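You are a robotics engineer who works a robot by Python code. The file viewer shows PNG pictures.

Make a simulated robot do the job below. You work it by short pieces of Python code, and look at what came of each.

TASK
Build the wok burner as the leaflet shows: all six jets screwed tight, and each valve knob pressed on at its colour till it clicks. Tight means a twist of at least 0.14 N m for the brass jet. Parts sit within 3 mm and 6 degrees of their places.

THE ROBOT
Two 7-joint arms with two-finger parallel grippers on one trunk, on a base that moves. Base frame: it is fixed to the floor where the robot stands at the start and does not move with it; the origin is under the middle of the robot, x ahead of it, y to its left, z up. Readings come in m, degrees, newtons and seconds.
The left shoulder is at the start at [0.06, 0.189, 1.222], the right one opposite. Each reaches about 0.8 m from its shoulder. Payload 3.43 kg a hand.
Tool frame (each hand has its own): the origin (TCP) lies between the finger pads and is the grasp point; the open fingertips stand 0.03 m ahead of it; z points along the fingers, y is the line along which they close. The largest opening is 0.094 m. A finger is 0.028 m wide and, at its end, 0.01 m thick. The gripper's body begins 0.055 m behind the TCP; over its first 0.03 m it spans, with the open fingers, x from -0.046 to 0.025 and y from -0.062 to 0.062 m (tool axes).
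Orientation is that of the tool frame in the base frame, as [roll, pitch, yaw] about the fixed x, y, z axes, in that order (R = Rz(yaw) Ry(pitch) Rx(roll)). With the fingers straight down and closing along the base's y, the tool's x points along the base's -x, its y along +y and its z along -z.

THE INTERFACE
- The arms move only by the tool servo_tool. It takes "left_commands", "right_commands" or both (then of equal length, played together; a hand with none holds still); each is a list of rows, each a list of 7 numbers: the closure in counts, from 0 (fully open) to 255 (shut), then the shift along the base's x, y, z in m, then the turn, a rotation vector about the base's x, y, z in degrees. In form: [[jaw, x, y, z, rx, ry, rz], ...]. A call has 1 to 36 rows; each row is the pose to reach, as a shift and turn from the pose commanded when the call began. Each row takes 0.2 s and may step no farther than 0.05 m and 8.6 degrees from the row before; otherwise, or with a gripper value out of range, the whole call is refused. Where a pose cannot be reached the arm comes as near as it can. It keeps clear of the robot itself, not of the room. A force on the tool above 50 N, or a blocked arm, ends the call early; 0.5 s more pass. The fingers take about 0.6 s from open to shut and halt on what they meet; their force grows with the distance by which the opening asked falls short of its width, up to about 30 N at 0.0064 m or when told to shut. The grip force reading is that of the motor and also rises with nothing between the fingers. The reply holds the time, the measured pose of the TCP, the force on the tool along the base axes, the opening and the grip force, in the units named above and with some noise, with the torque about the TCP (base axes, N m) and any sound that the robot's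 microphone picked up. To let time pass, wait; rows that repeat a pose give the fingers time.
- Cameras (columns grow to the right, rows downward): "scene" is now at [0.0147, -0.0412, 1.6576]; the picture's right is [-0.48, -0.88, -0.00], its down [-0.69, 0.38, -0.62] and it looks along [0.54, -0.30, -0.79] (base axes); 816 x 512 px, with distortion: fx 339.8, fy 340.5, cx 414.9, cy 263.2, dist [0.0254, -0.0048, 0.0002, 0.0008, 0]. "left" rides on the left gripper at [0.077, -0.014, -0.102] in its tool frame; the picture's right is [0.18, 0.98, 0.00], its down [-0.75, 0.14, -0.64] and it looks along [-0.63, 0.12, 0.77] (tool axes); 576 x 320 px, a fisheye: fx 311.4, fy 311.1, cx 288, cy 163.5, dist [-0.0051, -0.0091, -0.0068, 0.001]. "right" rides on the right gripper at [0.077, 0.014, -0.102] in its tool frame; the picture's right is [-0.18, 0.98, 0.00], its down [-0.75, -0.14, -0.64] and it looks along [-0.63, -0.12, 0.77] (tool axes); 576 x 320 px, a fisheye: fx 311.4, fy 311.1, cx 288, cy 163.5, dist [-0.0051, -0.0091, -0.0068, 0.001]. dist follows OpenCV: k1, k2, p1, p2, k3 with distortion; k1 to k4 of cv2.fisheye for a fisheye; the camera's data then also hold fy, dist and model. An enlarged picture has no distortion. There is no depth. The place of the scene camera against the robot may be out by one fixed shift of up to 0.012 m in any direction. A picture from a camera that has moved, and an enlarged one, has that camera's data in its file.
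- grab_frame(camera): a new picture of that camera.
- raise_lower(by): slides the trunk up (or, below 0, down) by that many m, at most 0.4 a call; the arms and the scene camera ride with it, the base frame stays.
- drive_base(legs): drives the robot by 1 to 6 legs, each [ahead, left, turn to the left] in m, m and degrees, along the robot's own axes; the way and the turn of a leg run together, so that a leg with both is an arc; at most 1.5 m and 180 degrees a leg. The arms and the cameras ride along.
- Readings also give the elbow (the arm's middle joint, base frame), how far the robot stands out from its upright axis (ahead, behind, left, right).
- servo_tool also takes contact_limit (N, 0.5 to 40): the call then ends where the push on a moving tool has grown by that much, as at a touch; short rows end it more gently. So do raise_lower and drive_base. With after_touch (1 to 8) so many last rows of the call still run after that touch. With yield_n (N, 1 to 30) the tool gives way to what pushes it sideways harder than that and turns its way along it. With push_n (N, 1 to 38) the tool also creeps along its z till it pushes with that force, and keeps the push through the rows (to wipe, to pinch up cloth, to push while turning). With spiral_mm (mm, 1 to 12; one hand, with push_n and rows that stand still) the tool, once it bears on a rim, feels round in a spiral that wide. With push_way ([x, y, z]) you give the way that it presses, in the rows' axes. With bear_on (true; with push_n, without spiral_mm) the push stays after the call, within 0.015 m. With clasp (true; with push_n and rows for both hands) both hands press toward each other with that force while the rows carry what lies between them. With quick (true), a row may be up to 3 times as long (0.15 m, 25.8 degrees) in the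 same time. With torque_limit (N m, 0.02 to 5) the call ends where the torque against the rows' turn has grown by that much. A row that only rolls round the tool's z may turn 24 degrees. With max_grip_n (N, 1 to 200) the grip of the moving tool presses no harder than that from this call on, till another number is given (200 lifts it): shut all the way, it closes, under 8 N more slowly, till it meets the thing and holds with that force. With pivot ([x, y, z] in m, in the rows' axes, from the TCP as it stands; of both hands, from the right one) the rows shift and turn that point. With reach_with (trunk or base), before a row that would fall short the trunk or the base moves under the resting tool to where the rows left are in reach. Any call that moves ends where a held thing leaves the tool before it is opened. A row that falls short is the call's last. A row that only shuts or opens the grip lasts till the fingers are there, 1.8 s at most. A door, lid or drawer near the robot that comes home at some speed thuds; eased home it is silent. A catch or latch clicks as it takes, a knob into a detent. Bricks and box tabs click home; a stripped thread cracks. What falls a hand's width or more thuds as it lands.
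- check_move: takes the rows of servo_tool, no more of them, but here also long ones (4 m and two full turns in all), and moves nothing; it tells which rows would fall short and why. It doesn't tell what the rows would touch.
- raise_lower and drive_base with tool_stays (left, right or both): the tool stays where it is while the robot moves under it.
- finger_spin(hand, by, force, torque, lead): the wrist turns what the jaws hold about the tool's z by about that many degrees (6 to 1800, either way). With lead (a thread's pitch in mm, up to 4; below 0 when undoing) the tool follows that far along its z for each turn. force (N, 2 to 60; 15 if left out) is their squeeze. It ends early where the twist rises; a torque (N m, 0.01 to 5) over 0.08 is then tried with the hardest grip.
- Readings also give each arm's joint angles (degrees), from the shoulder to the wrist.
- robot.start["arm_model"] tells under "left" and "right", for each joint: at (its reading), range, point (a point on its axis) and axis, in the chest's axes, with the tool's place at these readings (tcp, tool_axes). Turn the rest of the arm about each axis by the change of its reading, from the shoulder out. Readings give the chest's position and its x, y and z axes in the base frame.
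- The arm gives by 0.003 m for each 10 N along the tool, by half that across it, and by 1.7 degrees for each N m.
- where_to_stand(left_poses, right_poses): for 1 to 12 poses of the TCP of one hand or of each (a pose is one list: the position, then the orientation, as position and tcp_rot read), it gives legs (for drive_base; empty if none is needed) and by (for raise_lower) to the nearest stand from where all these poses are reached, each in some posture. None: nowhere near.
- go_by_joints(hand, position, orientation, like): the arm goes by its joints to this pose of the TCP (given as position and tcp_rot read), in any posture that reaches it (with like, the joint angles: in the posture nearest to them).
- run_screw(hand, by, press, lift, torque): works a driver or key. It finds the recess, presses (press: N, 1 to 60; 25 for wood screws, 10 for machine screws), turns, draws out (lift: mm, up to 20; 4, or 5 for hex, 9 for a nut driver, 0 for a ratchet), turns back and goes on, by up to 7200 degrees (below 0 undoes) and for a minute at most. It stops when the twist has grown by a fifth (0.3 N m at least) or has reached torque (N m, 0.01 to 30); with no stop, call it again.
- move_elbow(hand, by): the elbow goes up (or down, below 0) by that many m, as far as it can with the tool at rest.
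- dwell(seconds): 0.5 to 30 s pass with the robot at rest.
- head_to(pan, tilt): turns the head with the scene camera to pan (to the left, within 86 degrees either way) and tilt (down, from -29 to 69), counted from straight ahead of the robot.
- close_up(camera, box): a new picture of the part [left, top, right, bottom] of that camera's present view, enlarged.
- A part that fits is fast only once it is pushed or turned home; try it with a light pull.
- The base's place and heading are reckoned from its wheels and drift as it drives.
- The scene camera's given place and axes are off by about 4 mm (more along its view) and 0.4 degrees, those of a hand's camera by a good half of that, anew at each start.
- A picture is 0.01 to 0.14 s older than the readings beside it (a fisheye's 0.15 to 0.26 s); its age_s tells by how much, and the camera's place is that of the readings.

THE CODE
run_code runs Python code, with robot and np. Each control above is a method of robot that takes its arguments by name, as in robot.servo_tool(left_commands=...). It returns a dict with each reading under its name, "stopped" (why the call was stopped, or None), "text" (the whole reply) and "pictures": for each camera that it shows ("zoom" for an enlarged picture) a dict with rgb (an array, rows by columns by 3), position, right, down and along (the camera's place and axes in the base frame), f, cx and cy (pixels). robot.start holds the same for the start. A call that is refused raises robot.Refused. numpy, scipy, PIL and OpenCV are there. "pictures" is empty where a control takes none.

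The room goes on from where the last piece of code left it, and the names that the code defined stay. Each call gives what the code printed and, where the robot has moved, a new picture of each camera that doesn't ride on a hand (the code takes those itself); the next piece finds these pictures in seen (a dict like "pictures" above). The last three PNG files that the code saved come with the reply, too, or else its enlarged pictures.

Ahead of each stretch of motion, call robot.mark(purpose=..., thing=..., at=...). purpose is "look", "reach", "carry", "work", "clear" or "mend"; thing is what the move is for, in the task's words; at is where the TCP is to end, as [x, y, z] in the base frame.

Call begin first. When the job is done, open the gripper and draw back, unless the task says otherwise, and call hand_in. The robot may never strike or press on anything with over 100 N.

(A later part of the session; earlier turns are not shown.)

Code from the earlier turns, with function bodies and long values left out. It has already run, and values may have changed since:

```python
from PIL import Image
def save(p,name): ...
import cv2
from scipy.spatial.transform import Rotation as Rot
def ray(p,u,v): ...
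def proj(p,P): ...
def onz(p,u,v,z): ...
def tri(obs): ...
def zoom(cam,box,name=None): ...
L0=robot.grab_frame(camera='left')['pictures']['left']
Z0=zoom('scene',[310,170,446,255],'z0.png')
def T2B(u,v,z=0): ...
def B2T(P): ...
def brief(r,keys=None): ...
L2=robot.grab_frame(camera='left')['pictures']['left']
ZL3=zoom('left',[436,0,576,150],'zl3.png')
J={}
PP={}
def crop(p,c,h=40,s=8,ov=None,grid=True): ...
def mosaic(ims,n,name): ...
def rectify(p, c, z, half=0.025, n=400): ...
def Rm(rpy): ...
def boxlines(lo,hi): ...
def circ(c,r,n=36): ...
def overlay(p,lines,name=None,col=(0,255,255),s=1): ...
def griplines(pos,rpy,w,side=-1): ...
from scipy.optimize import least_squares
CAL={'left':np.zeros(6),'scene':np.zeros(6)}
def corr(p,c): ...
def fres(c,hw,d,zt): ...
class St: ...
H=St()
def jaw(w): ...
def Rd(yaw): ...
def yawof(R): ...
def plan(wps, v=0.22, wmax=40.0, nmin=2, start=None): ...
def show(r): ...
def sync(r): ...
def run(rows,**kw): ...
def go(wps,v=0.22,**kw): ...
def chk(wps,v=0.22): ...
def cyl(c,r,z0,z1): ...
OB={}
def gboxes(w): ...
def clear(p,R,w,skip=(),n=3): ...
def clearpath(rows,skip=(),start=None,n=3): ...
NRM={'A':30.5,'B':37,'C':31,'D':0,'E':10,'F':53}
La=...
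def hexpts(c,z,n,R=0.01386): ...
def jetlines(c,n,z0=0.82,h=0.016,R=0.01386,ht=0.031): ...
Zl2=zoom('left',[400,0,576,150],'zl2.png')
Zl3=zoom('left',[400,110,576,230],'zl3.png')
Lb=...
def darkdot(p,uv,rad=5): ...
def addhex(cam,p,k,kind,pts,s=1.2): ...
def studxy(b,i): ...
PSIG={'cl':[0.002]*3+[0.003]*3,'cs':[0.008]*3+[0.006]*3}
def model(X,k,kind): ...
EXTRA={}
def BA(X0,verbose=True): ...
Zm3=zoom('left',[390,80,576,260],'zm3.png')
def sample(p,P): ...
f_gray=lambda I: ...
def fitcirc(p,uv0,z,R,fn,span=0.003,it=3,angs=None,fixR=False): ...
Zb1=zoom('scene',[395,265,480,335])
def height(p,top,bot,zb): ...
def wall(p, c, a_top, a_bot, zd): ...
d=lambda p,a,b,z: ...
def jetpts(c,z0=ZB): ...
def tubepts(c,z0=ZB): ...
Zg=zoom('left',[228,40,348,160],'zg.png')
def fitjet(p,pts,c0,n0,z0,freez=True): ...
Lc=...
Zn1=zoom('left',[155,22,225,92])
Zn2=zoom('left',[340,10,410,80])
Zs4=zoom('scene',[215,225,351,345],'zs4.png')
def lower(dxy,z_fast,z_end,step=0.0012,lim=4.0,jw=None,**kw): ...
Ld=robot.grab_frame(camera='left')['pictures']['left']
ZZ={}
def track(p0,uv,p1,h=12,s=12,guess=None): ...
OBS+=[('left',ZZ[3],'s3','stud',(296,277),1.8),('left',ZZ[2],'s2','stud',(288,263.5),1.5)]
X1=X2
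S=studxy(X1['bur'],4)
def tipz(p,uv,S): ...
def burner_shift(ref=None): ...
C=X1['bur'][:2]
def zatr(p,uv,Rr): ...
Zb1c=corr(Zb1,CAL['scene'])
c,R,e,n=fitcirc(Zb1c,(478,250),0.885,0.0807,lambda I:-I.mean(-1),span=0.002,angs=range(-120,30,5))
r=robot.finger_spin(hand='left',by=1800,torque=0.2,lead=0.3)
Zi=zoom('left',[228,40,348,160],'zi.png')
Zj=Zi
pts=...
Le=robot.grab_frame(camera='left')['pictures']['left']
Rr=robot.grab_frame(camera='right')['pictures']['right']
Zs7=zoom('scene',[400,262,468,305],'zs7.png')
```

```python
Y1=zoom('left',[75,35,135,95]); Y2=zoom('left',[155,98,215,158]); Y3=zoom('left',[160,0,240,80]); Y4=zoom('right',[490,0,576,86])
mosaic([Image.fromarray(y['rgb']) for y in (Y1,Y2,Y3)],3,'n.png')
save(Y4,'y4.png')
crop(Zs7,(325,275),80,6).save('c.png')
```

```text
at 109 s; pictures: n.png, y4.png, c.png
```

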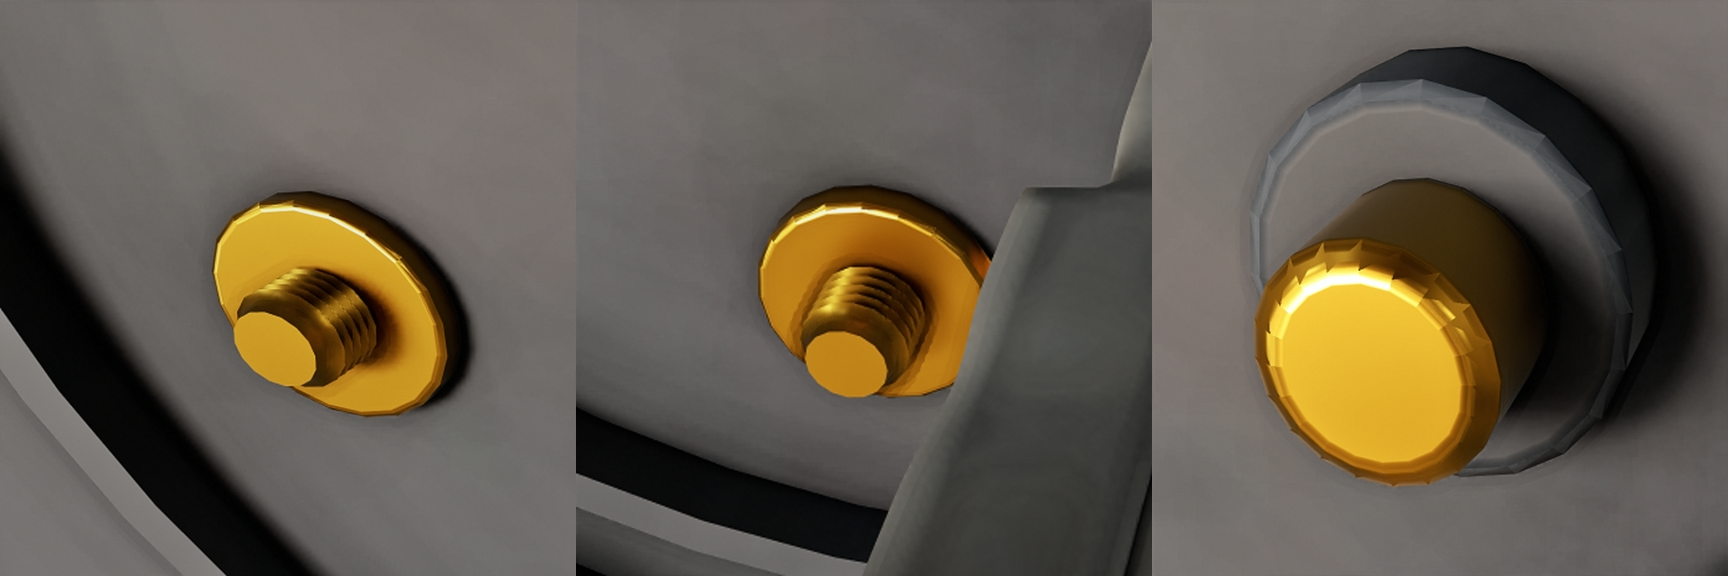

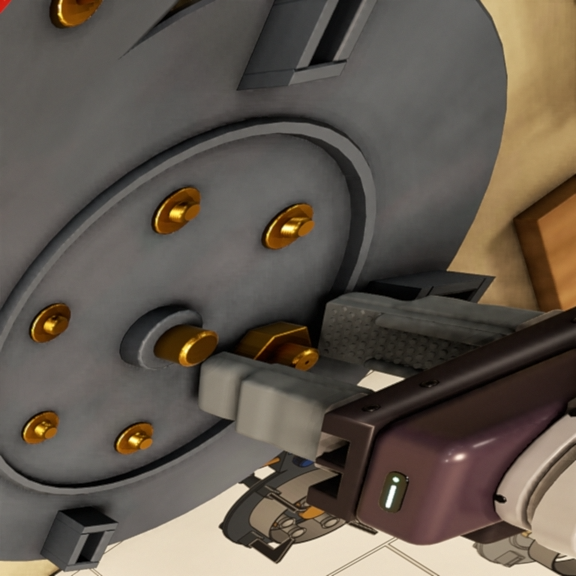

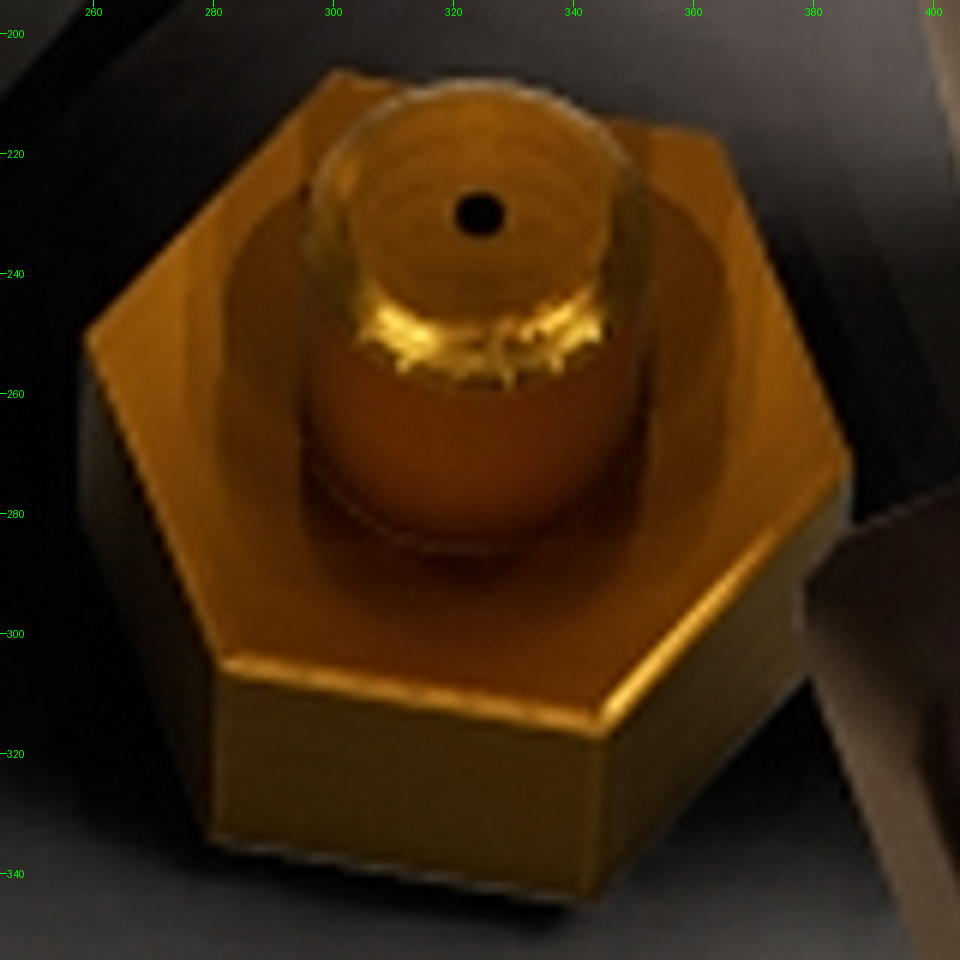

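```python
PSIG['cr']=PSIG['cl']; CK={'left':'cl','scene':'cs','right':'cr'}
def BA(X0,show_keys=None,psig=(0.00015,0.0006)):
    keys=list(X0); sz=[len(X0[k]) for k in keys]; off=np.r_[0,np.cumsum(sz)]
    pics={}
    for o in OBS: pics.setdefault(id(o[1]),o[1])
    poses=[]; pid={}
    for i,p in pics.items():
        v=np.r_[p['position'],np.array(p['along'])*0.3]
        for k,w in enumerate(poses):
            if np.abs(v-w).max()<0.0005: pid[i]=k; break
        else: pid[i]=len(poses); poses.append(v)
    x0=np.r_[np.concatenate([X0[k] for k in keys]),np.zeros(6*len(poses))]
    un=lambda x:{k:x[off[i]:off[i+1]] for i,k in enumerate(keys)}
    def res(x):
        X=un(x); e=[]; cache={}; dp=x[off[-1]:].reshape(-1,6)
        for cam,p,k,kind,uv,s in OBS:
            if id(p) not in cache: cache[id(p)]=corr(p,X[CK[cam]]+dp[pid[id(p)]])
            d=proj(cache[id(p)],model(X,k,kind))-np.array(uv); e+=list(d[np.argmin((d**2).sum(1))]/s)
        pad=X['pad']
        return np.r_[e,np.array(fres(X['cl'],*pad))/1.5,X['cl']/PSIG['cl'],X['cs']/PSIG['cs'],X['cr']/PSIG['cr'],(pad-[0.0135,0.0005,0.0297])/[0.001,0.0005,0.001],(dp/([psig[0]]*3+[psig[1]]*3)).ravel(),(x[:off[-1]]-x0[:off[-1]])/0.1]
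    s=least_squares(res,x0,x_scale=0.001,loss='soft_l1',f_scale=2.0); X=un(s.x)
    sd=un(np.sqrt(np.diag(np.linalg.pinv(s.jac.T@s.jac))))
    for k in (show_keys or keys): print(k,X[k]*1000 if k in('cl','cs','cr','shape','pad') else X[k],'+-',sd[k]*1000)
    e=s.fun[:2*len(OBS)].reshape(-1,2); print('rms',np.sqrt((e**2).mean()),[(OBS[i][2],OBS[i][3],e[i].round(1)) for i in range(len(OBS)) if np.abs(e[i]).max()>2.5])
    dp=s.x[off[-1]:].reshape(-1,6)*1000
    for w,d in zip(poses,dp): print('  pose',w[:3],d.round(2))
    return X
EXTRA['jtip']=lambda X,k:np.array([[X[k][0],X[k][1],X[k][2]+X['shape'][3]]])
EXTRA['jtop']=lambda X,k:hexpts(X[k],X[k][2]+X['shape'][2],np.degrees(X[k][3]),X['shape'][0])[:6]
EXTRA['jbot']=lambda X,k:hexpts(X[k],X[k][2],np.degrees(X[k][3]),X['shape'][0])[:6]
EXTRA['post']=lambda X,k:np.array([[X['bur'][0],X['bur'][1],X['postz'][0]]])
EXTRA['wash']=lambda X,k:np.array([[*studxy(X['bur'],int(k[1]))[:2],X['washz'][0]]])
X0=dict(X1); X0['cr']=np.zeros(6); X0['j4']=np.array([0.5691,-0.5575,0.8833,np.radians(7.6)]); X0['postz']=np.array([0.912]); X0['washz']=np.array([0.881])
for kind,uv in pts: OBS.append(('left',Zj,'j4','j'+kind,uv,1.3))
for kind,uv in [('tip',(324.3,230)),('top',(301,205.7)),('top',(364,217)),('top',(386.3,271.5)),('top',(344.5,315)),('top',(281,305)),('top',(258.3,251)),('bot',(279.5,334.5)),('bot',(343,345))]: OBS.append(('scene',Zs7,'j4','j'+kind,uv,1.0))
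OBS+=[('left',Y1,'s2','stud',(274.5,349),1.5),('left',Y2,'s3','stud',(846-576,364),1.5),('left',Y3,'p','post',(1366-1152,371),2.0),('scene',Zb1,'p','post',(965/2,416/2),1.0),
 ('scene',Zs7,'s2','stud',(803,307),1.2),('left',Y1,'s2','wash',(327,309),2.5),('left',Zn1,'s3','wash',(303,309),2.5),('left',Zn2,'s5','wash',(270,315),2.5),('left',ZZ[3],'s3','wash',(264,219),2.5),('left',ZZ[2],'s2','wash',(255,198),2.5)]
for k,uv in [('s0',(192,212)),('s5',(305,228)),('s1',(60,325)),('s2',(51,433)),('s3',(146,443))]: OBS.append(('right',Y4,k,'stud',uv,1.3))
OBS+=[('right',Y4,'p','post',(201,349),1.5),('right',Y4,'j4','jtip',(309,359),1.5)]
KS=['cl','cs','cr','shape','pad','bur','j4','postz','washz','B','C','D','E','F']
X2=BA(X0,KS,(0.0004,0.001)); print(studxy(X2['bur'],4))
```

```text
cl [ 1.216  -1.9921  0.4354 -1.2603  1.7942  3.4761] +- [0.2746 0.6284 0.8154 1.5206 1.4345 1.4966]
cs [ 0.2522  0.4471  1.061   1.2007 -2.333  -2.8739] +- [2.3004 2.4411 1.5957 2.8375 2.682  1.6138]
cr [-1.5067  0.2831 -1.0144  0.3622  0.358  -0.731 ] +- [1.4736 1.3591 1.4955 2.5506 2.4006 2.5025]
shape [ 13.3933 831.3462  13.7644  27.6769] +- [0.0501 1.1671 0.1625 0.1999]
pad [13.5714  0.2822 29.5217] +- [0.2431 0.2551 0.8819]
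bur [ 0.5136 -0.572   0.8894  0.058   2.3336] +- [0.3001 0.2953 1.0213 0.131  1.7751]
j4 [ 0.5697 -0.5581  0.8825  0.1306] +- [0.3708 0.322  1.1367 3.9948]
postz [0.9105] +- [1.0749]
washz [0.8809] +- [1.0382]
B [ 0.8326 -0.4413  0.6951] +- [0.5706 0.3863 9.2735]
C [ 0.9103 -0.4685  0.5411] +- [  1.9573   1.1386 100.    ]
D [ 0.8525 -0.3914 -0.    ] +- [  0.6918   0.4535 100.    ]
E [ 0.9728 -0.3899  0.1745] +- [  1.1266   0.6275 100.    ]
F [ 0.9178 -0.2294  0.925 ] +- [  0.8906   0.6884 100.    ]
rms 0.6776812377926903 [('bfr', 'bc', array([3.4, 1.8]))]
  pose [ 0.7233 -0.4402  0.9964] [-0.27 -0.54 -0.74  0.27 -0.4  -0.67]
  pose [ 0.7173 -0.384   1.0094] [ 0.38 -0.16  0.78  0.5  -0.37 -0.44]
  pose [ 0.3114 -0.2868  1.6462] [-0.02  0.   -0.03  0.03 -0.01  0.13]
  pose [ 0.4125 -0.5319  1.2948] [ 0.16  0.36 -0.26 -0.52  2.16  0.49]
  pose [ 0.3097 -0.287   1.6462] [ 0.02 -0.01 -0.01  0.04  0.07 -0.09]
  pose [ 0.4903 -0.5728  1.04  ] [ 0.06 -0.43  0.44  0.15  0.04  0.12]
  pose [ 0.3102 -0.2874  1.647 ] [ 0.    0.01  0.04 -0.04 -0.12 -0.12]
  pose [ 0.6444 -0.5858  1.0239] [-0.63  0.31 -0.06 -0.57  0.09 -0.4 ]
  pose [ 0.5012 -0.5216  1.023 ] [-0.19  0.48 -0.02 -0.05 -1.26  1.01]
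  pose [ 0.1672 -0.6184  1.2554] [-0.06  0.01 -0.04  0.04  0.04 -0.08]
[ 0.5699 -0.5583  0.8894]
at 109 s; pictures: none, as the robot has not moved
```

```python
X1=X2; CAL['left']=X1['cl'].copy(); CAL['scene']=X1['cs'].copy(); CAL['right']=X1['cr'].copy()
ZB=0.8318
for k in 'BCDEF': J[k]=np.array([X1[k][0],X1[k][1],ZB+0.0277]); OB['jet'+k]=jetpts(J[k],ZB)
NRM['B']=39.8
OB['s4']=jetpts(studxy(X1['bur'],4),0.8825)
Y5=zoom('left',[456,160,576,290])
overlay(corr(Y5,CAL['left']),sum([jetlines(J[k],NRM[k],ZB,0.0138,0.0134,0.0277) for k in 'BCDE'],[]),'o.png',s=2)
for k in 'BCDEF':
    for yaw in (NRM[k]+30)%60+np.array([60,120,180]):
        print(k,yaw,[(float(a),b,c) for a,b,c in clear([J[k][0],J[k][1],0.8675],Rd(yaw),0.036,skip=('jet'+k,),n=2)])
```

```text
B 69.8 [(29.5, 'jetD', 'f+'), (34.4, 't1', 'F-')]
B 129.8 [(9.1, 'jetD', 'f+'), (22.7, 'leaflet', 'wrist')]
B 189.8 [(9.2, 'jetD', 'f+'), (25.0, 'leaflet', 'body')]
C 61 [(29.6, 'leaflet', 'motor'), (39.7, 'jetB', 'f-')]
C 121 [(20.5, 'leaflet', 'wrist'), (41.8, 'jetB', 'f-')]
C 181 [(8.5, 'leaflet', 'cam'), (39.4, 'peg0', 'f+')]
D 90 [(12.0, 'red', 'f+'), (16.5, 'peg0', 'f+')]
D 150 [(11.1, 'red', 'f+'), (11.7, 'jetB', 'f-')]
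D 210 [(14.4, 'blue', 'f+'), (15.2, 'jetB', 'f-')]
E 100 [(9.7, 'peg1', 'f-'), (31.8, 'red', 'F-')]
E 160 [(0.0, 'peg1', 'f-'), (8.2, 't5', 'F+')]
E 220 [(0.5, 'peg1', 'f-'), (7.5, 't5', 'F+')]
F 83 [(1.3, 'peg3', 'f+'), (15.3, 'cap', 'F-')]
F 143 [(4.9, 'cap', 'F-'), (17.0, 'peg3', 'f-')]
F 203 [(0.0, 'peg3', 'f-'), (16.5, 't6', 'F-')]
at 109 s; pictures: o.png
```

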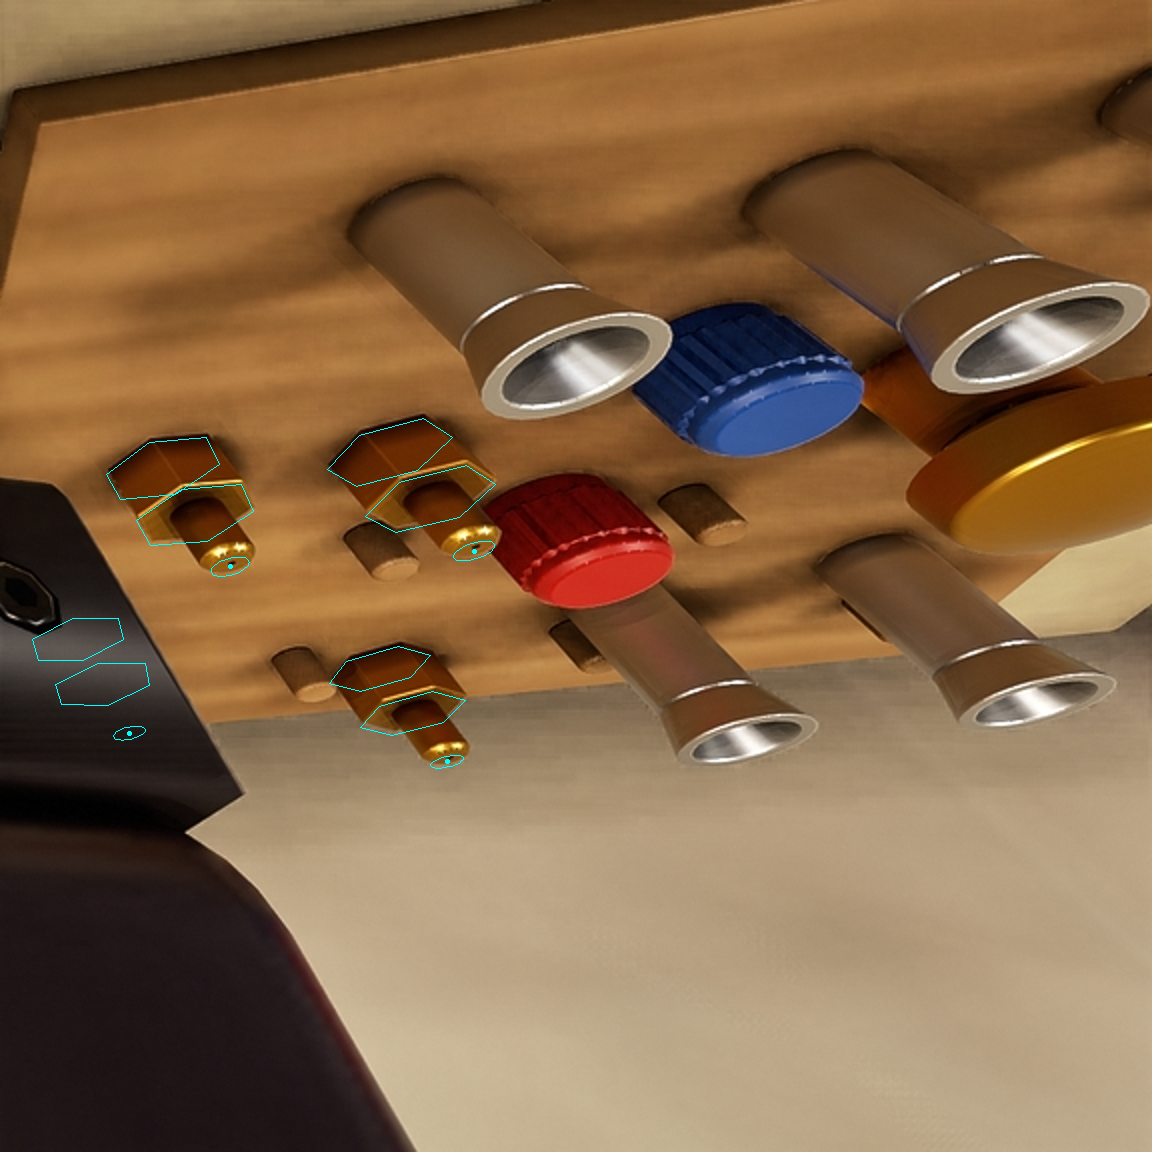

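```python
cL=lambda p:corr(p,CAL['left']); cS=lambda p:corr(p,CAL['scene'])
for k,o in {'peg0':[(cL(Y5),198,282),(cL(Zl3),120,238)],'peg1':[(cL(Y5),160,345),(cL(Zl3),154,339)],'peg2':[(cL(Y5),361,264),(cL(Zl3),363,136)],
  'peg3':[(cS(Zs4),270,198),(cL(ZL3),404,312)],
  'blue':[(cL(Y5),391,204),(cL(Zl2),213,303),(cL(Zm3),71,291)],'red':[(cL(Y5),301,286),(cL(Zl3),258,192),(cL(Zl2),200,447)],
  'cap':[(cL(Zm3),170,386),(cL(ZL3),371,301),(cS(Zs4),341,212)]}.items():
    X,e=tri(o); PP[k]=X; print(k,X,np.array(e))
for k in ['peg0','peg1','peg2','peg3']: OB[k]=cyl(PP[k],0.0052,ZB,0.845)
OB['peg4']=cyl(onz(Z0,182,142,0.835),0.0052,ZB,0.845)
for k in ['red','blue']: OB[k]=cyl(PP[k],0.016,ZB,0.853)
OB['cap']=np.vstack([cyl(PP['cap'],0.0255,0.858,0.869),cyl(PP['cap'],0.015,ZB,0.86)])
def way_to_board(xy,yaw,zh,w,zt=0.99):
    y0=yawof(H.R)%360; y0=y0-360 if y0>290 else y0
    ym=lambda a:Rd(y0+(yaw-y0)*a); p=H.p; xy=np.array(xy[:2]); via=np.array([0.70,-0.47])
    d=(xy-via)/np.linalg.norm(xy-via)
    return [(np.r_[p[:2],p[2]+0.028],H.R,H.j),(np.r_[p[:2]*0.8+via*0.2,max(p[2]+0.058,zt-0.012)],ym(0.1),H.j),(np.r_[via,zt],ym(0.55),jaw(w)),(np.r_[xy-d*0.015,zh+0.045],ym(1),jaw(w)),(np.r_[xy,zh],ym(1),jaw(w))]
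def safe_run(wps,minc=4,skip=(),v=0.22,**kw):
    rows=plan(wps,v); cp=clearpath(rows,skip=skip,n=4); print(len(rows),cp)
    if cp[0][0]<minc: print('NOT RUN'); return None
    return run(rows,**kw)
def jetlook(k,name='o.png'):
    Z=zoom('left',[228,40,348,160]); pc=cL(Z)
    g=proj(pc,J[k])[0]; q=darkdot(Z,g,28); X=onz(pc,*q,ZB+0.0277)
    print('tip px',np.round(q,1),'pred',g.round(1),'pos',X,'moved',(X-J[k])[:2]*1000)
    overlay(pc,jetlines(X,NRM[k],ZB,0.0138,0.0134,0.0277),name); return Z,X
sync(H.last); H.j=jaw(0.041)
robot.mark(purpose='reach',thing='second jet',at=[*J['B'][:2],0.8675])
r=safe_run(way_to_board(J['B'],129.8,0.897,0.036))
if r:
    save(robot.grab_frame(camera='left')['pictures']['left'],'l.png'); ZjB,XB=jetlook('B')
```

```text
peg0 [ 0.8906 -0.3948  0.8416] [0.001 0.001]
peg1 [ 0.9502 -0.4128  0.8438] [0.0008 0.0008]
peg2 [ 0.9134 -0.322   0.8405] [0.0008 0.0008]
peg3 [ 0.9335 -0.2515  0.8397] [0.0002 0.0002]
blue [ 0.8434 -0.3293  0.8491] [0.001  0.0008 0.0012]
red [ 0.8981 -0.3557  0.8508] [0.0002 0.0005 0.0005]
cap [ 0.876  -0.2806  0.8645] [0.0015 0.002  0.0006]
12 [(6.9, 's4', 'f+', 0), (7.9, 'rim', 'f+', 0), (9.3, 'sock0', 'f+', 0), (12.0, 'post', 'f-', 0)]
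t 113.0 stopped: None | pos [0.8322, -0.4417, 0.897] rot [-179.9, 0.0, 129.7] F [0.3, 0.1, -0.4] T [0.03, -0.02, -0.01] w 0.0367 gf 0.1
   > left joints allow a turn about the tool's z of: [150.0, -190.0]
tip px [286.4 339.6] pred [282.5 346.3] pos [ 0.8322 -0.4404  0.8595] moved [-0.3803  0.8788]
at 113 s; pictures: scene, l.png, o.png
```

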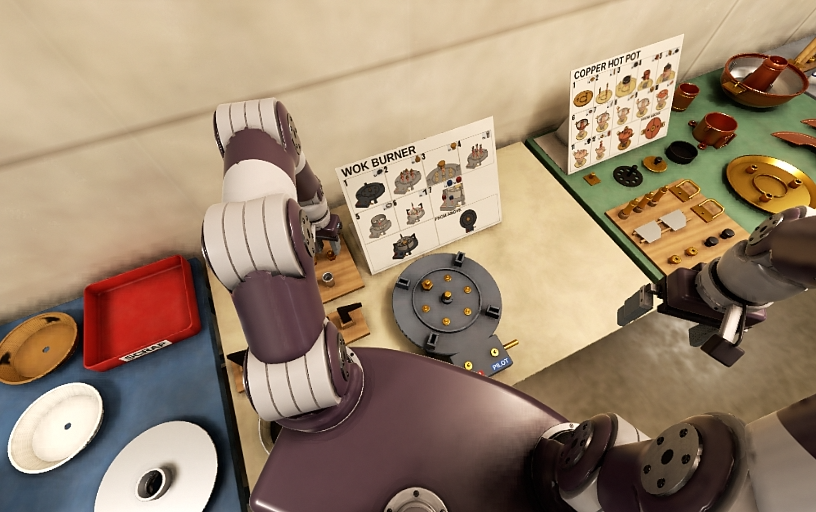

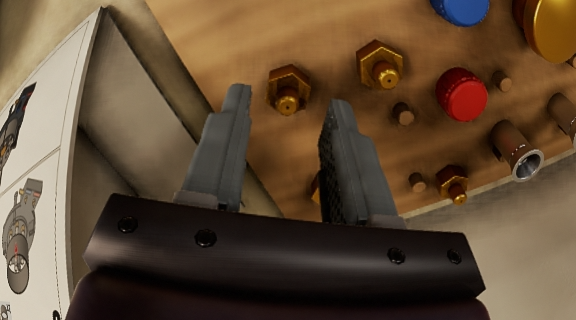

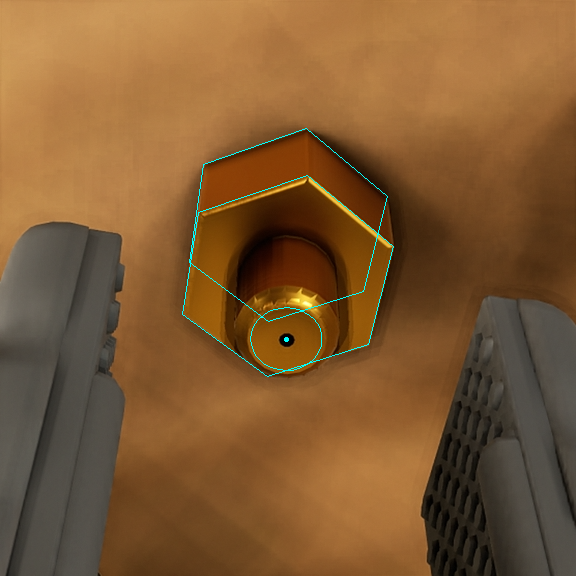

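```python
def grip_at(xy,z,Rg,skip,close=255,v=0.08,**kw):
    m=np.array(H.last['left_position']); tgt=np.r_[xy[:2],z]; off=H.p-m   # keep the present command offset
    wps=[(np.r_[tgt[:2]+off[:2],(H.p[2]+z)/2],Rg,H.j),(tgt+off,Rg,H.j)]
    rows=plan(wps,v=v); cp=clearpath(rows,skip=skip); print(cp)
    if cp[0][0]<2.5: print('NOT RUN'); return None
    rows=np.vstack([rows,rows[-1]]); rows[-1,0]=close
    return run(rows,**kw)
def inhand_jet(name='zg.png'):
    Z=zoom('left',[228,40,348,160],name); pc=cL(Z); r=H.last
    q=darkdot(Z,(280,508),26); p=np.array(r['left_position']); R=Rm(r['left_tcp_rot'])
    X=onz(pc,*q,ZB+0.0277); t=(X-p)@R; t[2]+=0.0277; print('tip px',np.round(q,1),'foot in tool',t); return t
r=grip_at(XB,0.8672,Rd(129.8),('jetB',))
tj=inhand_jet()
```

```text
[(7.9, 'jetD', 'f+', 2), (22.9, 'leaflet', 'wrist', 0), (40.4, 'peg0', 'f+', 2)]
t 114.7 stopped: None | pos [0.8317, -0.441, 0.8682] rot [-179.8, -0.1, 129.7] F [0.3, 0.5, -0.8] T [-0.02, 0.0, 0.01] w 0.0259 gf 29.7
   > left joints allow a turn about the tool's z of: [150.0, -190.0]
tip px [280.1 510.3] foot in tool [-0.002   0.0018  0.0364]
at 115 s; pictures: scene, zg.png
```

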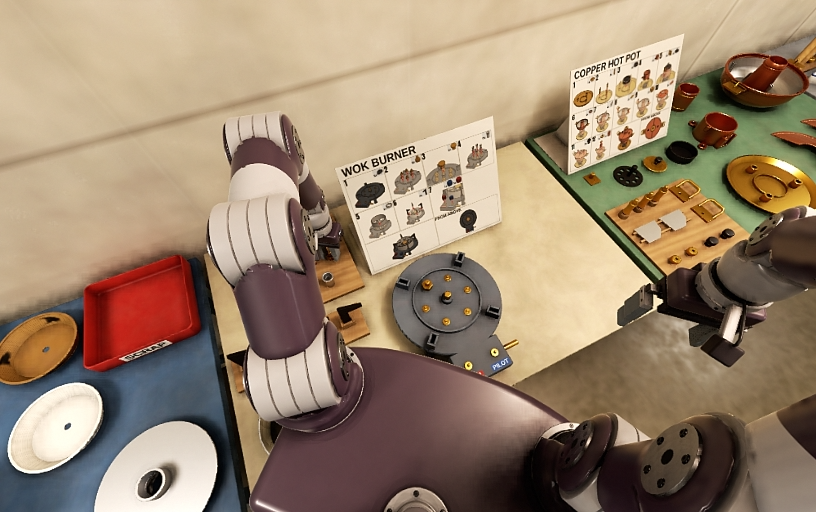

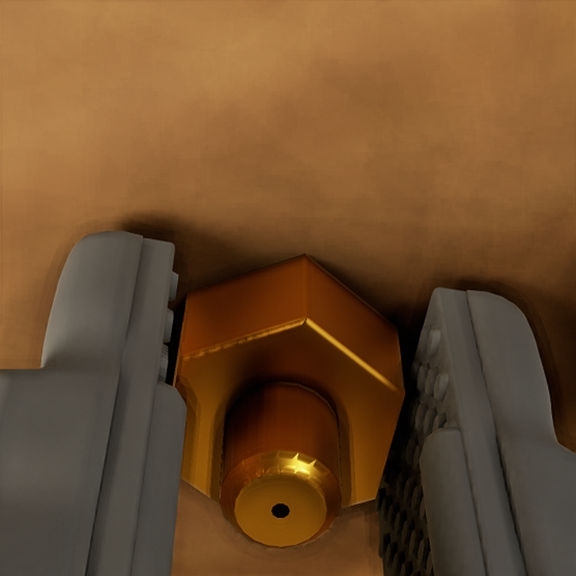

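```python
def camR(p):
    Rc=np.stack([p['right'],p['down'],p['along']],1).astype(float); U,_,Vt=np.linalg.svd(Rc); return U@Vt
MM=[]
for p,pos,rpy in [(L0,[0.35,0.0048,1.1922],[180,0,-180]),(L2,[0.4637,-0.5898,1.1926],[179.9,-0.2,119.9]),(La,[0.7704,-0.4411,0.9058],[-179.9,-0.2,120.3]),(Lb,[0.8015,-0.4309,0.8939],[180,0.1,175.8]),(Lc,[0.5678,-0.5577,0.9367],[-179.9,0,179.8]),(Ld,[0.5704,-0.5592,0.9218],[-179.8,0.3,-30.2]),(Le,[0.5692,-0.5577,0.9202],[-179.9,-0.3,141.1]),(Zg,[0.7931,-0.4279,0.868],[179.9,0,176.2])]:
    R=Rm(rpy); t=(np.array(p['position'])-pos)@R; M=R.T@camR(p); MM.append((t,M)); print(t*1000,Rot.from_matrix(M).as_euler('xyz',degrees=True))
Lx=robot.grab_frame(camera='left'); print(Lx.keys()); print(Lx['text']); Lx=Lx['pictures']['left']
R=Rm(r['left_tcp_rot']); print((np.array(Lx['position'])-r['left_position'])@R*1000,Rot.from_matrix(R.T@camR(Lx)).as_euler('xyz',degrees=True))
```

```text
[  76.3  -16.  -102.7] [-39.9022  -0.0228  79.4272]
[  76.0722  -15.3447 -101.962 ] [-39.9571  -0.1451  79.4025]
[  76.4515  -17.2181 -103.3039] [-40.0099   0.0274  79.3963]
[  77.1299  -15.0023 -102.6348] [-39.9222   0.0404  79.3899]
[  77.4468  -15.5507 -103.273 ] [-40.0404   0.1201  79.3807]
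[  76.801   -14.5915 -102.4532] [-39.9446   0.1366  79.3424]
[  76.1272  -14.7856 -102.3772] [-39.8375  -0.0023  79.3886]
[  76.3278  -15.5164 -101.2272] [-39.9216   0.0448  79.393 ]
dict_keys(['stopped', 'text', 'taken', 'pictures'])
taken
[  75.5274  -13.3067 -100.6225] [-39.9483  -0.0866  79.4021]
at 115 s; pictures: none, as the robot has not moved
```

```python
MM.append(((np.array(Lx['position'])-r['left_position'])@R,R.T@camR(Lx)))
MT=np.mean([m[0] for m in MM],0); MR=Rot.from_matrix([m[1] for m in MM]).mean().as_matrix(); print(MT)
def toolcam(p):
    q=dict(p); q['position']=MT.copy(); q['right'],q['down'],q['along']=MR[:,0],MR[:,1],MR[:,2]
    return corr(q,CAL['left'])
def toolpose(p):
    R=camR(p)@MR.T; return np.array(p['position'])-R@MT,R
def worldcam(p,pos,R):
    q=toolcam(p); q['position']=np.array(pos)+R@q['position']
    for k in('right','down','along'): q[k]=R@q[k]
    return q
tc=toolcam(Zg)
for q in [(278.2,513.4),(280.1,510.3)]:
    print([onz(tc,*q,z-0.0277)*1000 for z in (0.034,0.035,0.036)])
print(toolpose(Lx)[0],r['left_position'],H.p)
```

```text
[ 0.0765 -0.0153 -0.1023]
[array([-0.8805, -0.1765,  6.3   ]), array([-1.6171, -0.0445,  7.3   ]), array([-2.3537,  0.0874,  8.3   ])]
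[array([-0.4836, -0.0635,  6.3   ]), array([-1.2165,  0.0695,  7.3   ]), array([-1.9494,  0.2025,  8.3   ])]
[ 0.8337 -0.4406  0.8665] [0.8317, -0.441, 0.8682] [ 0.8326 -0.44    0.8672]
at 115 s; pictures: none, as the robot has not moved
```

```python
def fuse(g=0.5):
    p=robot.grab_frame(camera='left')['pictures']['left']; q,R=toolpose(p)
    m=(q+np.array(H.last['left_position']))/2; H.p=H.p+g*(m-H.p); H.pic=p; return p
def wc(p): return worldcam(p,H.p,H.R)
def zoomat(P,half=30):
    u,v=proj(wc(H.pic),P)[0]
    u=min(max(u,half),576-half); v=min(max(v,half),320-half)
    return zoom('left',[int(u-half),int(v-half),int(u+half),int(v+half)])
def fitcirc2(p,c,R,span=0.0012,search=0.004):
    # circle of known radius on a level plane: best |radial edge| over a grid, then refined
    a=np.radians(np.arange(0,360,10)); cs=np.stack([np.cos(a),np.sin(a),0*a],1)
    n=161; hw=search+R+0.001; I=rectify(p,c,c[2],hw,n).astype(np.float32); I=cv2.GaussianBlur(I,(0,0),1.0); px=2*hw/n
    gx=np.stack([cv2.Sobel(I[...,k],cv2.CV_32F,1,0) for k in range(3)],-1); gy=np.stack([cv2.Sobel(I[...,k],cv2.CV_32F,0,1) for k in range(3)],-1)
    m=int(search/px); off=np.arange(-m,m+1); sc=np.zeros((len(off),len(off)),np.float32)
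    oy,ox=np.meshgrid(off,off,indexing='ij')
    for t in a:
        X=((n-1)/2+ox+R/px*np.cos(t)).astype(np.float32); Y=((n-1)/2+oy+R/px*np.sin(t)).astype(np.float32)
        g=np.linalg.norm(gx*np.cos(t)+gy*np.sin(t),axis=-1).astype(np.float32); sc+=np.sqrt(cv2.remap(g,X,Y,cv2.INTER_LINEAR))
    iy,ix=np.unravel_index(sc.argmax(),sc.shape)
    return np.array([c[0]-off[iy]*px,c[1]-off[ix]*px,c[2]]),float(sc.max()/np.median(sc))
DONE={4:0.8825}
def visible(P):
    u,v=proj(wc(H.pic),P)[0]
    if not(8<u<568 and 6<v<185): return False
    o=wc(H.pic)['position']; S_=np.linspace(0.15,1,80)[:,None]*(np.array(P)-o)+o; X=(S_-H.p)@H.R
    for nm,(lo,hi) in gboxes(H.last['left_grip_width']).items():
        if nm in('cam','wrist'): continue
        if np.linalg.norm(np.maximum(0,np.maximum(np.array(lo)-X,X-np.array(hi))),axis=1).min()<0.002: return False
    return True
def burner_look(skip=(),name='n.png'):
    # offset of the burner as seen from the hand against the model, in base axes
    ims=[];ds=[]
    for i in range(6):
        if i in skip: continue
        P=studxy(X1['bur'],i)
        if i in DONE: P[2]=DONE[i]+0.0277
        if not visible(P): continue
        Z=zoomat(P,28); pc=wc(Z)
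        if i in DONE: q=darkdot(Z,proj(pc,P)[0],30); X=onz(pc,*q,P[2]); sc=0; L=[circ(X,0.001)]
        else: X,sc=fitcirc2(pc,P,0.00285); L=[circ(X,0.00285)]
        print(' s%d'%i,((X-P)[:2]*1000).round(2),round(sc,1)); ds.append((X-P)[:2]); ims.append(overlay(pc,L).resize((384,384)))
    if ims: mosaic(ims,len(ims),name)
    return np.array(ds)
def way_to_burner(xy,yaw,zh,zt=0.99,lift=0.035):
    y0=yawof(H.R)%360; y0=y0-360 if y0>290 else y0
    ym=lambda a:Rd(y0+(yaw-y0)*a); p=H.p; xy=np.array(xy[:2]); via=np.array([0.70,-0.47]); d=(xy-via)/np.linalg.norm(xy-via)
    return [(p+[0,0,lift],H.R,H.j),(np.r_[p[:2]*0.8+via*0.2,zt-0.035],ym(0.0),H.j),(np.r_[via,zt],ym(0.4),H.j),(np.r_[xy-d*0.015,zt-0.012],ym(1),H.j),(np.r_[xy,zh],ym(1),H.j)]
fuse(); del OB['jetB']
tj=np.array([-0.0014,0,0.0355]); si=3; S=studxy(X1['bur'],si); yw=150
robot.mark(purpose='carry',thing='second jet to its stud',at=[S[0],S[1],0.925])
r=safe_run(way_to_burner(S-Rd(yw)@tj,yw,0.934))
if r:
    save(fuse(),'l.png'); ds=burner_look(skip=(si,)); print(H.p)
```

```text
14 [(19.6, 'rim', 'f-', 13), (22.8, 'leaflet', 'motor', 3), (24.3, 'sock3', 'f-', 13), (24.8, 'jetD', 'f+', 0)]
t 118.4 stopped: None | pos [0.5527, -0.6116, 0.9323] rot [-180.0, -0.1, 149.5] F [0.5, 0.9, 0.7] T [-0.01, 0.0, 0.02] w 0.0259 gf 30.3
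   > left joints allow a turn about the tool's z of: [220.0, -120.0]
 s2 [0.78 0.68] 4.0
 s4 [-0.13  1.03] 0
 s5 [0.   0.88] 2.4
[ 0.5527 -0.6128  0.9333]
at 118 s; pictures: scene, l.png, n.png
```

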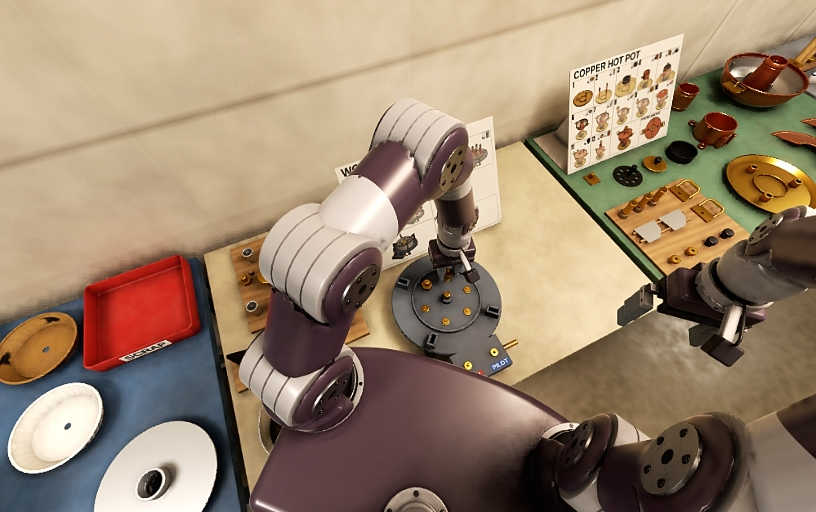

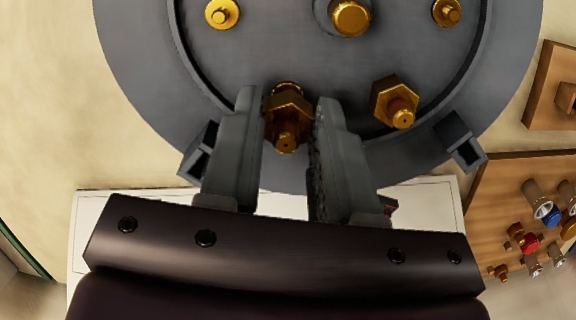

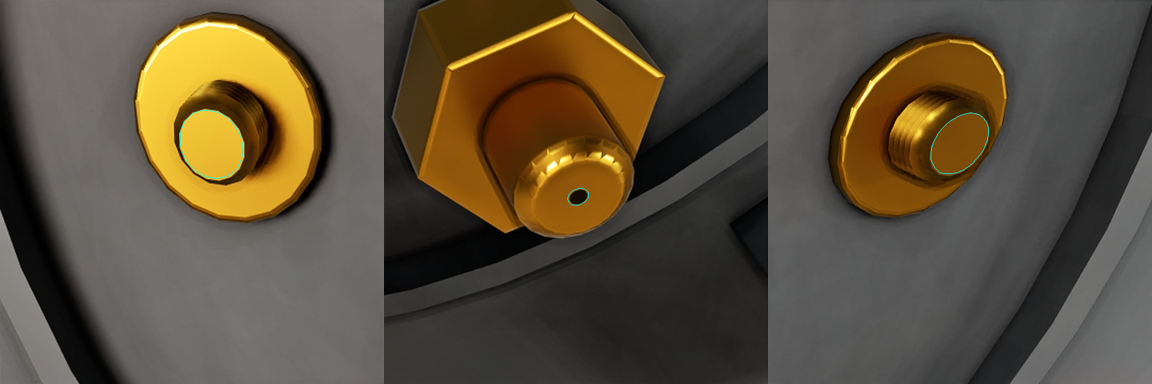

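```python
def burner_fit(skip=(),name='n.png',apply=True):
    ims=[];ob=[]
    for i in range(6):
        if i in skip: continue
        P=studxy(X1['bur'],i)
        if i in DONE: P[2]=DONE[i]+0.0277
        if not visible(P): continue
        Z=zoomat(P,28); pc=wc(Z)
        if i in DONE: q=darkdot(Z,proj(pc,P)[0],30); X=onz(pc,*q,P[2]); L=[circ(X,0.001)]
        else: X,sc=fitcirc2(pc,P,0.00285); L=[circ(X,0.00285)]
        ob.append((i,P,X)); ims.append(overlay(pc,L).resize((300,300)))
    P=np.r_[X1['bur'][:2],X1['postz'][0]]
    if 'post' not in skip and visible(P):
        Z=zoomat(P,36); pc=wc(Z); X,sc=fitcirc2(pc,P,0.0062); ob.append(('p',P,X)); ims.append(overlay(pc,[circ(X,0.0062)]).resize((300,300)))
    if ims: mosaic(ims,len(ims),name)
    o=wc(H.pic)['position']
    def res(d):
        e=[]
        for i,P,X in ob:
            Q=P+d; Y=o+(X-o)*(Q[2]-o[2])/(X[2]-o[2]); e+=list((Y-Q)[:2]/0.0002)
        return np.r_[e,d[2]/0.0007,d[:2]/0.01]
    s=least_squares(res,np.zeros(3),x_scale=0.001,loss='soft_l1')
    print('seen',[i for i,_,_ in ob],'offset mm',(s.x*1000).round(2),'res mm',(s.fun[:-3]*0.2).round(2))
    if apply: H.p=H.p-s.x      # the hand's place in the burner's frame
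    return s.x
def run(rows,**kw):
    rows=np.array(rows,float); p0=H.p.copy(); R0_=H.R.copy()
    r=robot.servo_tool(left_commands=[[round(float(x),5) for x in row] for row in rows],**kw)
    H.last=r; H.j=float(rows[-1][0]); Rr_=Rot.from_rotvec(rows[-1][4:],degrees=True).as_matrix(); pv=np.array(kw.get('pivot',[0,0,0]),float)
    H.p=p0+rows[-1][1:4]+pv-Rr_@pv; H.R=Rr_@R0_
    if r['stopped'] or 'push_n' in kw:
        m=np.array(r['left_position'])
        if np.linalg.norm((m-H.p)[:2])>0.003: H.p[:2]=m[:2]
        H.p[2]=m[2]
        if np.degrees(Rot.from_matrix(Rm(r['left_tcp_rot'])@H.R.T).magnitude())>1.2: H.R=Rd(r['left_tcp_rot'][2])
    show(r); return r
def lower(dxy,z_fast,z_end,step=0.0012,lim=4.0,jw=None,fast=0.0045,**kw):
    z0=H.p[2]; jw=H.j if jw is None else jw
    n=max(2,int(np.ceil((z0-z_fast)/fast)))
    rows=[[jw,dxy[0]*min(1,(i+1)/max(1,n-1)),dxy[1]*min(1,(i+1)/max(1,n-1)),(z_fast-z0)*(i+1)/n,0,0,0] for i in range(n)]
    m=int(np.ceil((z_fast-z_end)/step))
    rows+=[[jw,dxy[0],dxy[1],z_fast-z0+(z_end-z_fast)*(i+1)/m,0,0,0] for i in range(m)]
    return run(rows,contact_limit=lim,**kw)
d=burner_fit(skip=(si,))
dxy=(S-H.R@tj-H.p)[:2]; print(dxy)
if np.abs(dxy).max()<0.003:
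    robot.mark(purpose='carry',thing='second jet onto its stud',at=[S[0],S[1],0.922])
    r=lower(dxy,0.9275,0.9165)
    Zi=zoom('left',[228,40,348,160],'zi.png'); print(darkdot(Zi,(280,510),14))
```

```text
seen [2, 4, 5, 'p'] offset mm [ 0.41  0.9  -0.19] res mm [ 0.4  -0.27 -0.4   0.18 -0.34  0.07  0.34 -0.04]
[0.0001 0.0005]
t 120.8 stopped: stopped in row 10 (left hand): the force on the tool changed by as much as was asked; the commanded pose now lies on the row's line, as far along as the tool got | pos [0.5517, -0.612, 0.9204] rot [-179.9, 0.0, 149.5] F [1.0, -1.4, -0.3] T [-0.04, 0.02, -0.01] w 0.0259 gf 30.3
   > left joints allow a turn about the tool's z of: [220.0, -120.0]
   > stopped in row 10 (left hand): the force on the tool changed by as much as was asked; the commanded pose now lies on the row's line, as far along as the tool got
(np.float64(280.5730663529298), np.float64(508.1743604562193))
at 121 s; pictures: scene, n.png, zi.png
```

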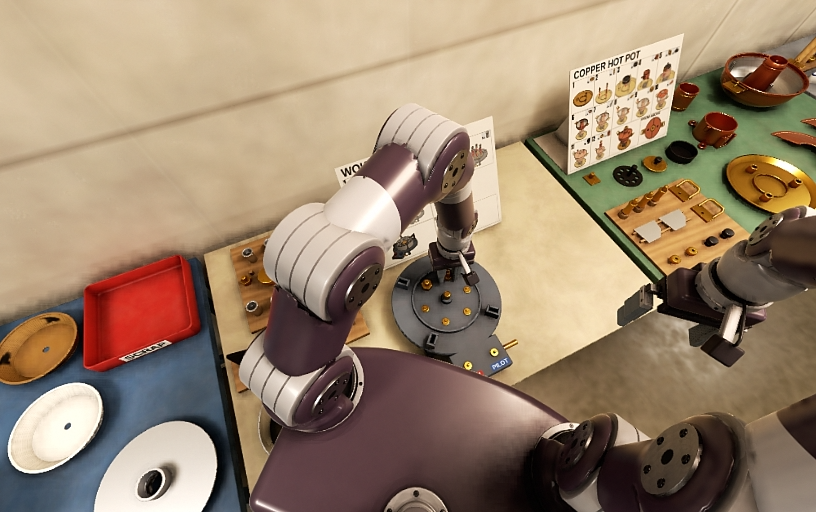

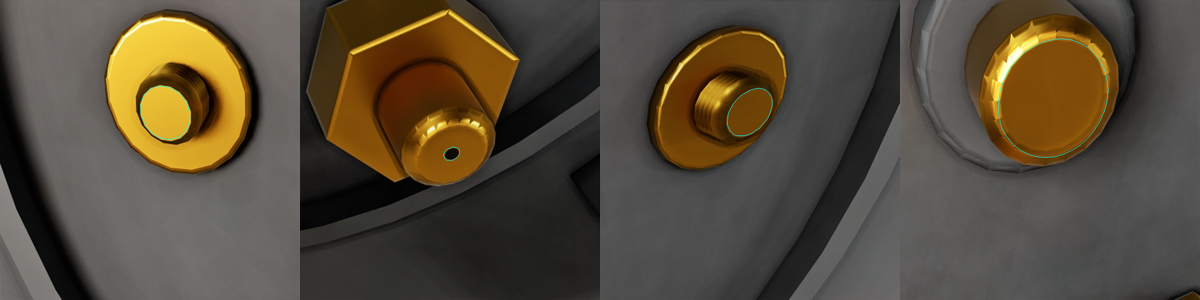

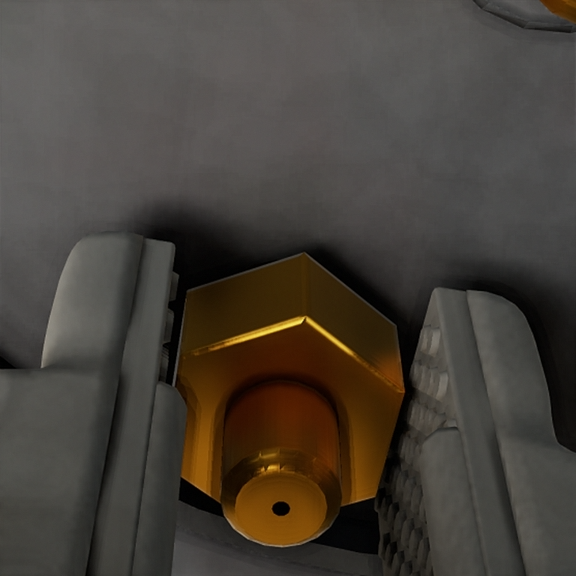

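```python
def start_thread(S,total=190):
    pv=np.r_[(S-H.p)[:2],0.0]
    st=[8,16]+[20]*int(round((total-50)/20))+[18,8]; ang=np.cumsum(st)
    return run([[255,0,0,0,0,0,-float(a)] for a in ang],push_n=6,torque_limit=0.15,pivot=[float(x) for x in pv])
robot.mark(purpose='work',thing='screw the second jet on',at=[S[0],S[1],0.92])
r=start_thread(S); print(H.p,S)
Zi=zoom('left',[228,40,348,160],'zi.png'); print(darkdot(Zi,(280,510),14))
save(fuse(0),'l.png'); d=burner_fit(skip=(si,),apply=False)
```

```text
t 123.7 stopped: None | pos [0.5528, -0.614, 0.9209] rot [-179.9, 0.2, -40.2] F [-6.0, 1.5, 8.0] T [0.06, 0.1, -0.02] w 0.0259 gf 30.3
   > left joints allow a turn about the tool's z of: [30.0, -310.0]
[ 0.5547 -0.6148  0.9209] [ 0.5537 -0.6139  0.8894]
(np.float64(280.61254012696185), np.float64(508.51101169750984))
seen [4] offset mm [-0.39 -0.42 -0.  ] res mm [-0. -0.]
at 124 s; pictures: scene, zi.png, l.png, n.png
```

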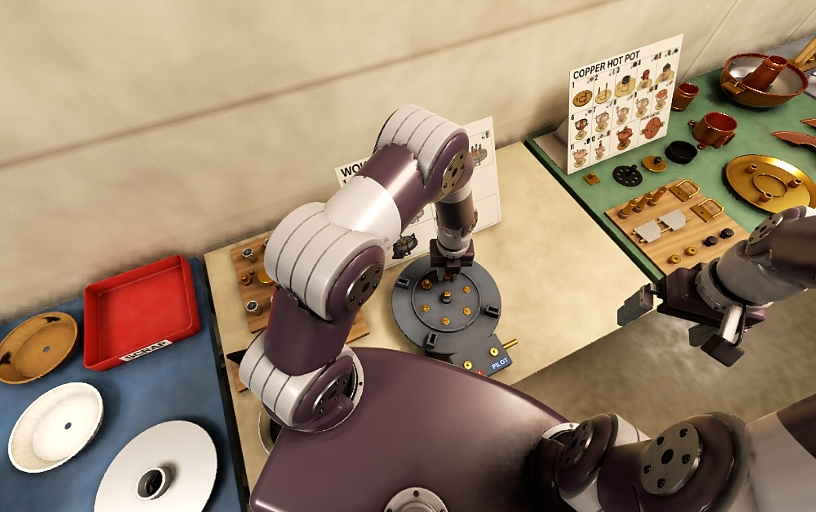

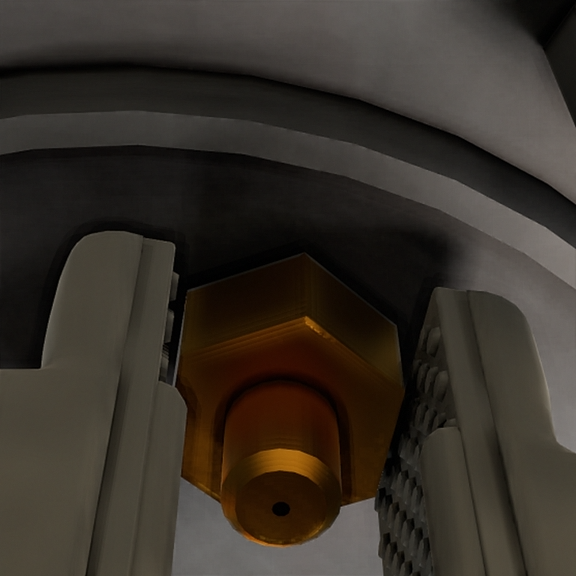

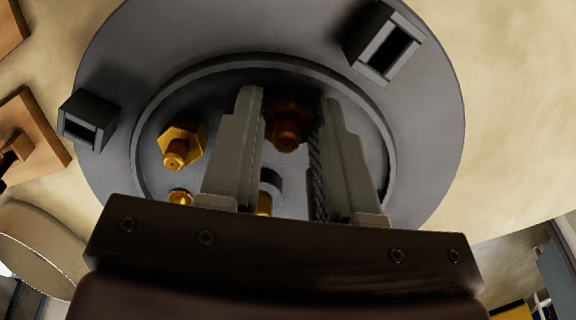

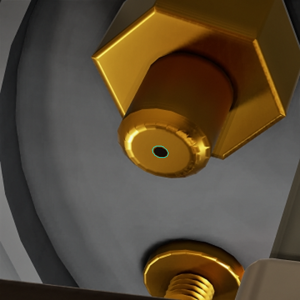

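```python
def regrip_back(axis_xy,back=180,ztcp=0.9212):
    F=np.array(H.last['left_ft_force']); un=np.r_[F[:2]*0.00015,max(0,F[2])*0.0003]
    fin=np.r_[axis_xy[:2]-H.p[:2],un[2]+ztcp-H.p[2]]; w=jaw(0.039)
    rows=[[255,*un,0,0,0],[w,*un,0,0,0]]
    ang=np.cumsum([8,17]+[(back-50)/6]*6+[17,8])
    for a in ang: rows.append([w,*(un+(fin-un)*min(1,a/90)),0,0,float(a)])
    r=run(rows); H.p[2]=ztcp; return r
def spin(by=1800,lead=0.6):
    r=robot.finger_spin(hand='left',by=by,torque=0.2,lead=lead); show(r); H.last=r
    H.R=Rd(r['left_tcp_rot'][2]); H.p[2]=r['left_position'][2]; H.j=jaw(r['left_grip_width']); return r
robot.mark(purpose='work',thing='screw the second jet tight',at=[S[0],S[1],0.92])
r=regrip_back(S+[-0.0005,-0.0001,0])
Zi=zoom('left',[228,40,348,160],'zi.png'); print(darkdot(Zi,(280,495),24), toolpose(Zi)[0])
```

```text
t 126.7 stopped: None | pos [0.5533, -0.6134, 0.9212] rot [-179.9, -0.3, 139.8] F [0.2, 0.4, 0.0] T [0.08, -0.02, -0.01] w 0.0399 gf 0.0
   > left joints allow a turn about the tool's z of: [210.0, -130.0]
(np.float64(276.5967602917204), np.float64(493.9540957922189)) [ 0.5537 -0.6132  0.9219]
at 127 s; pictures: scene, zi.png
```

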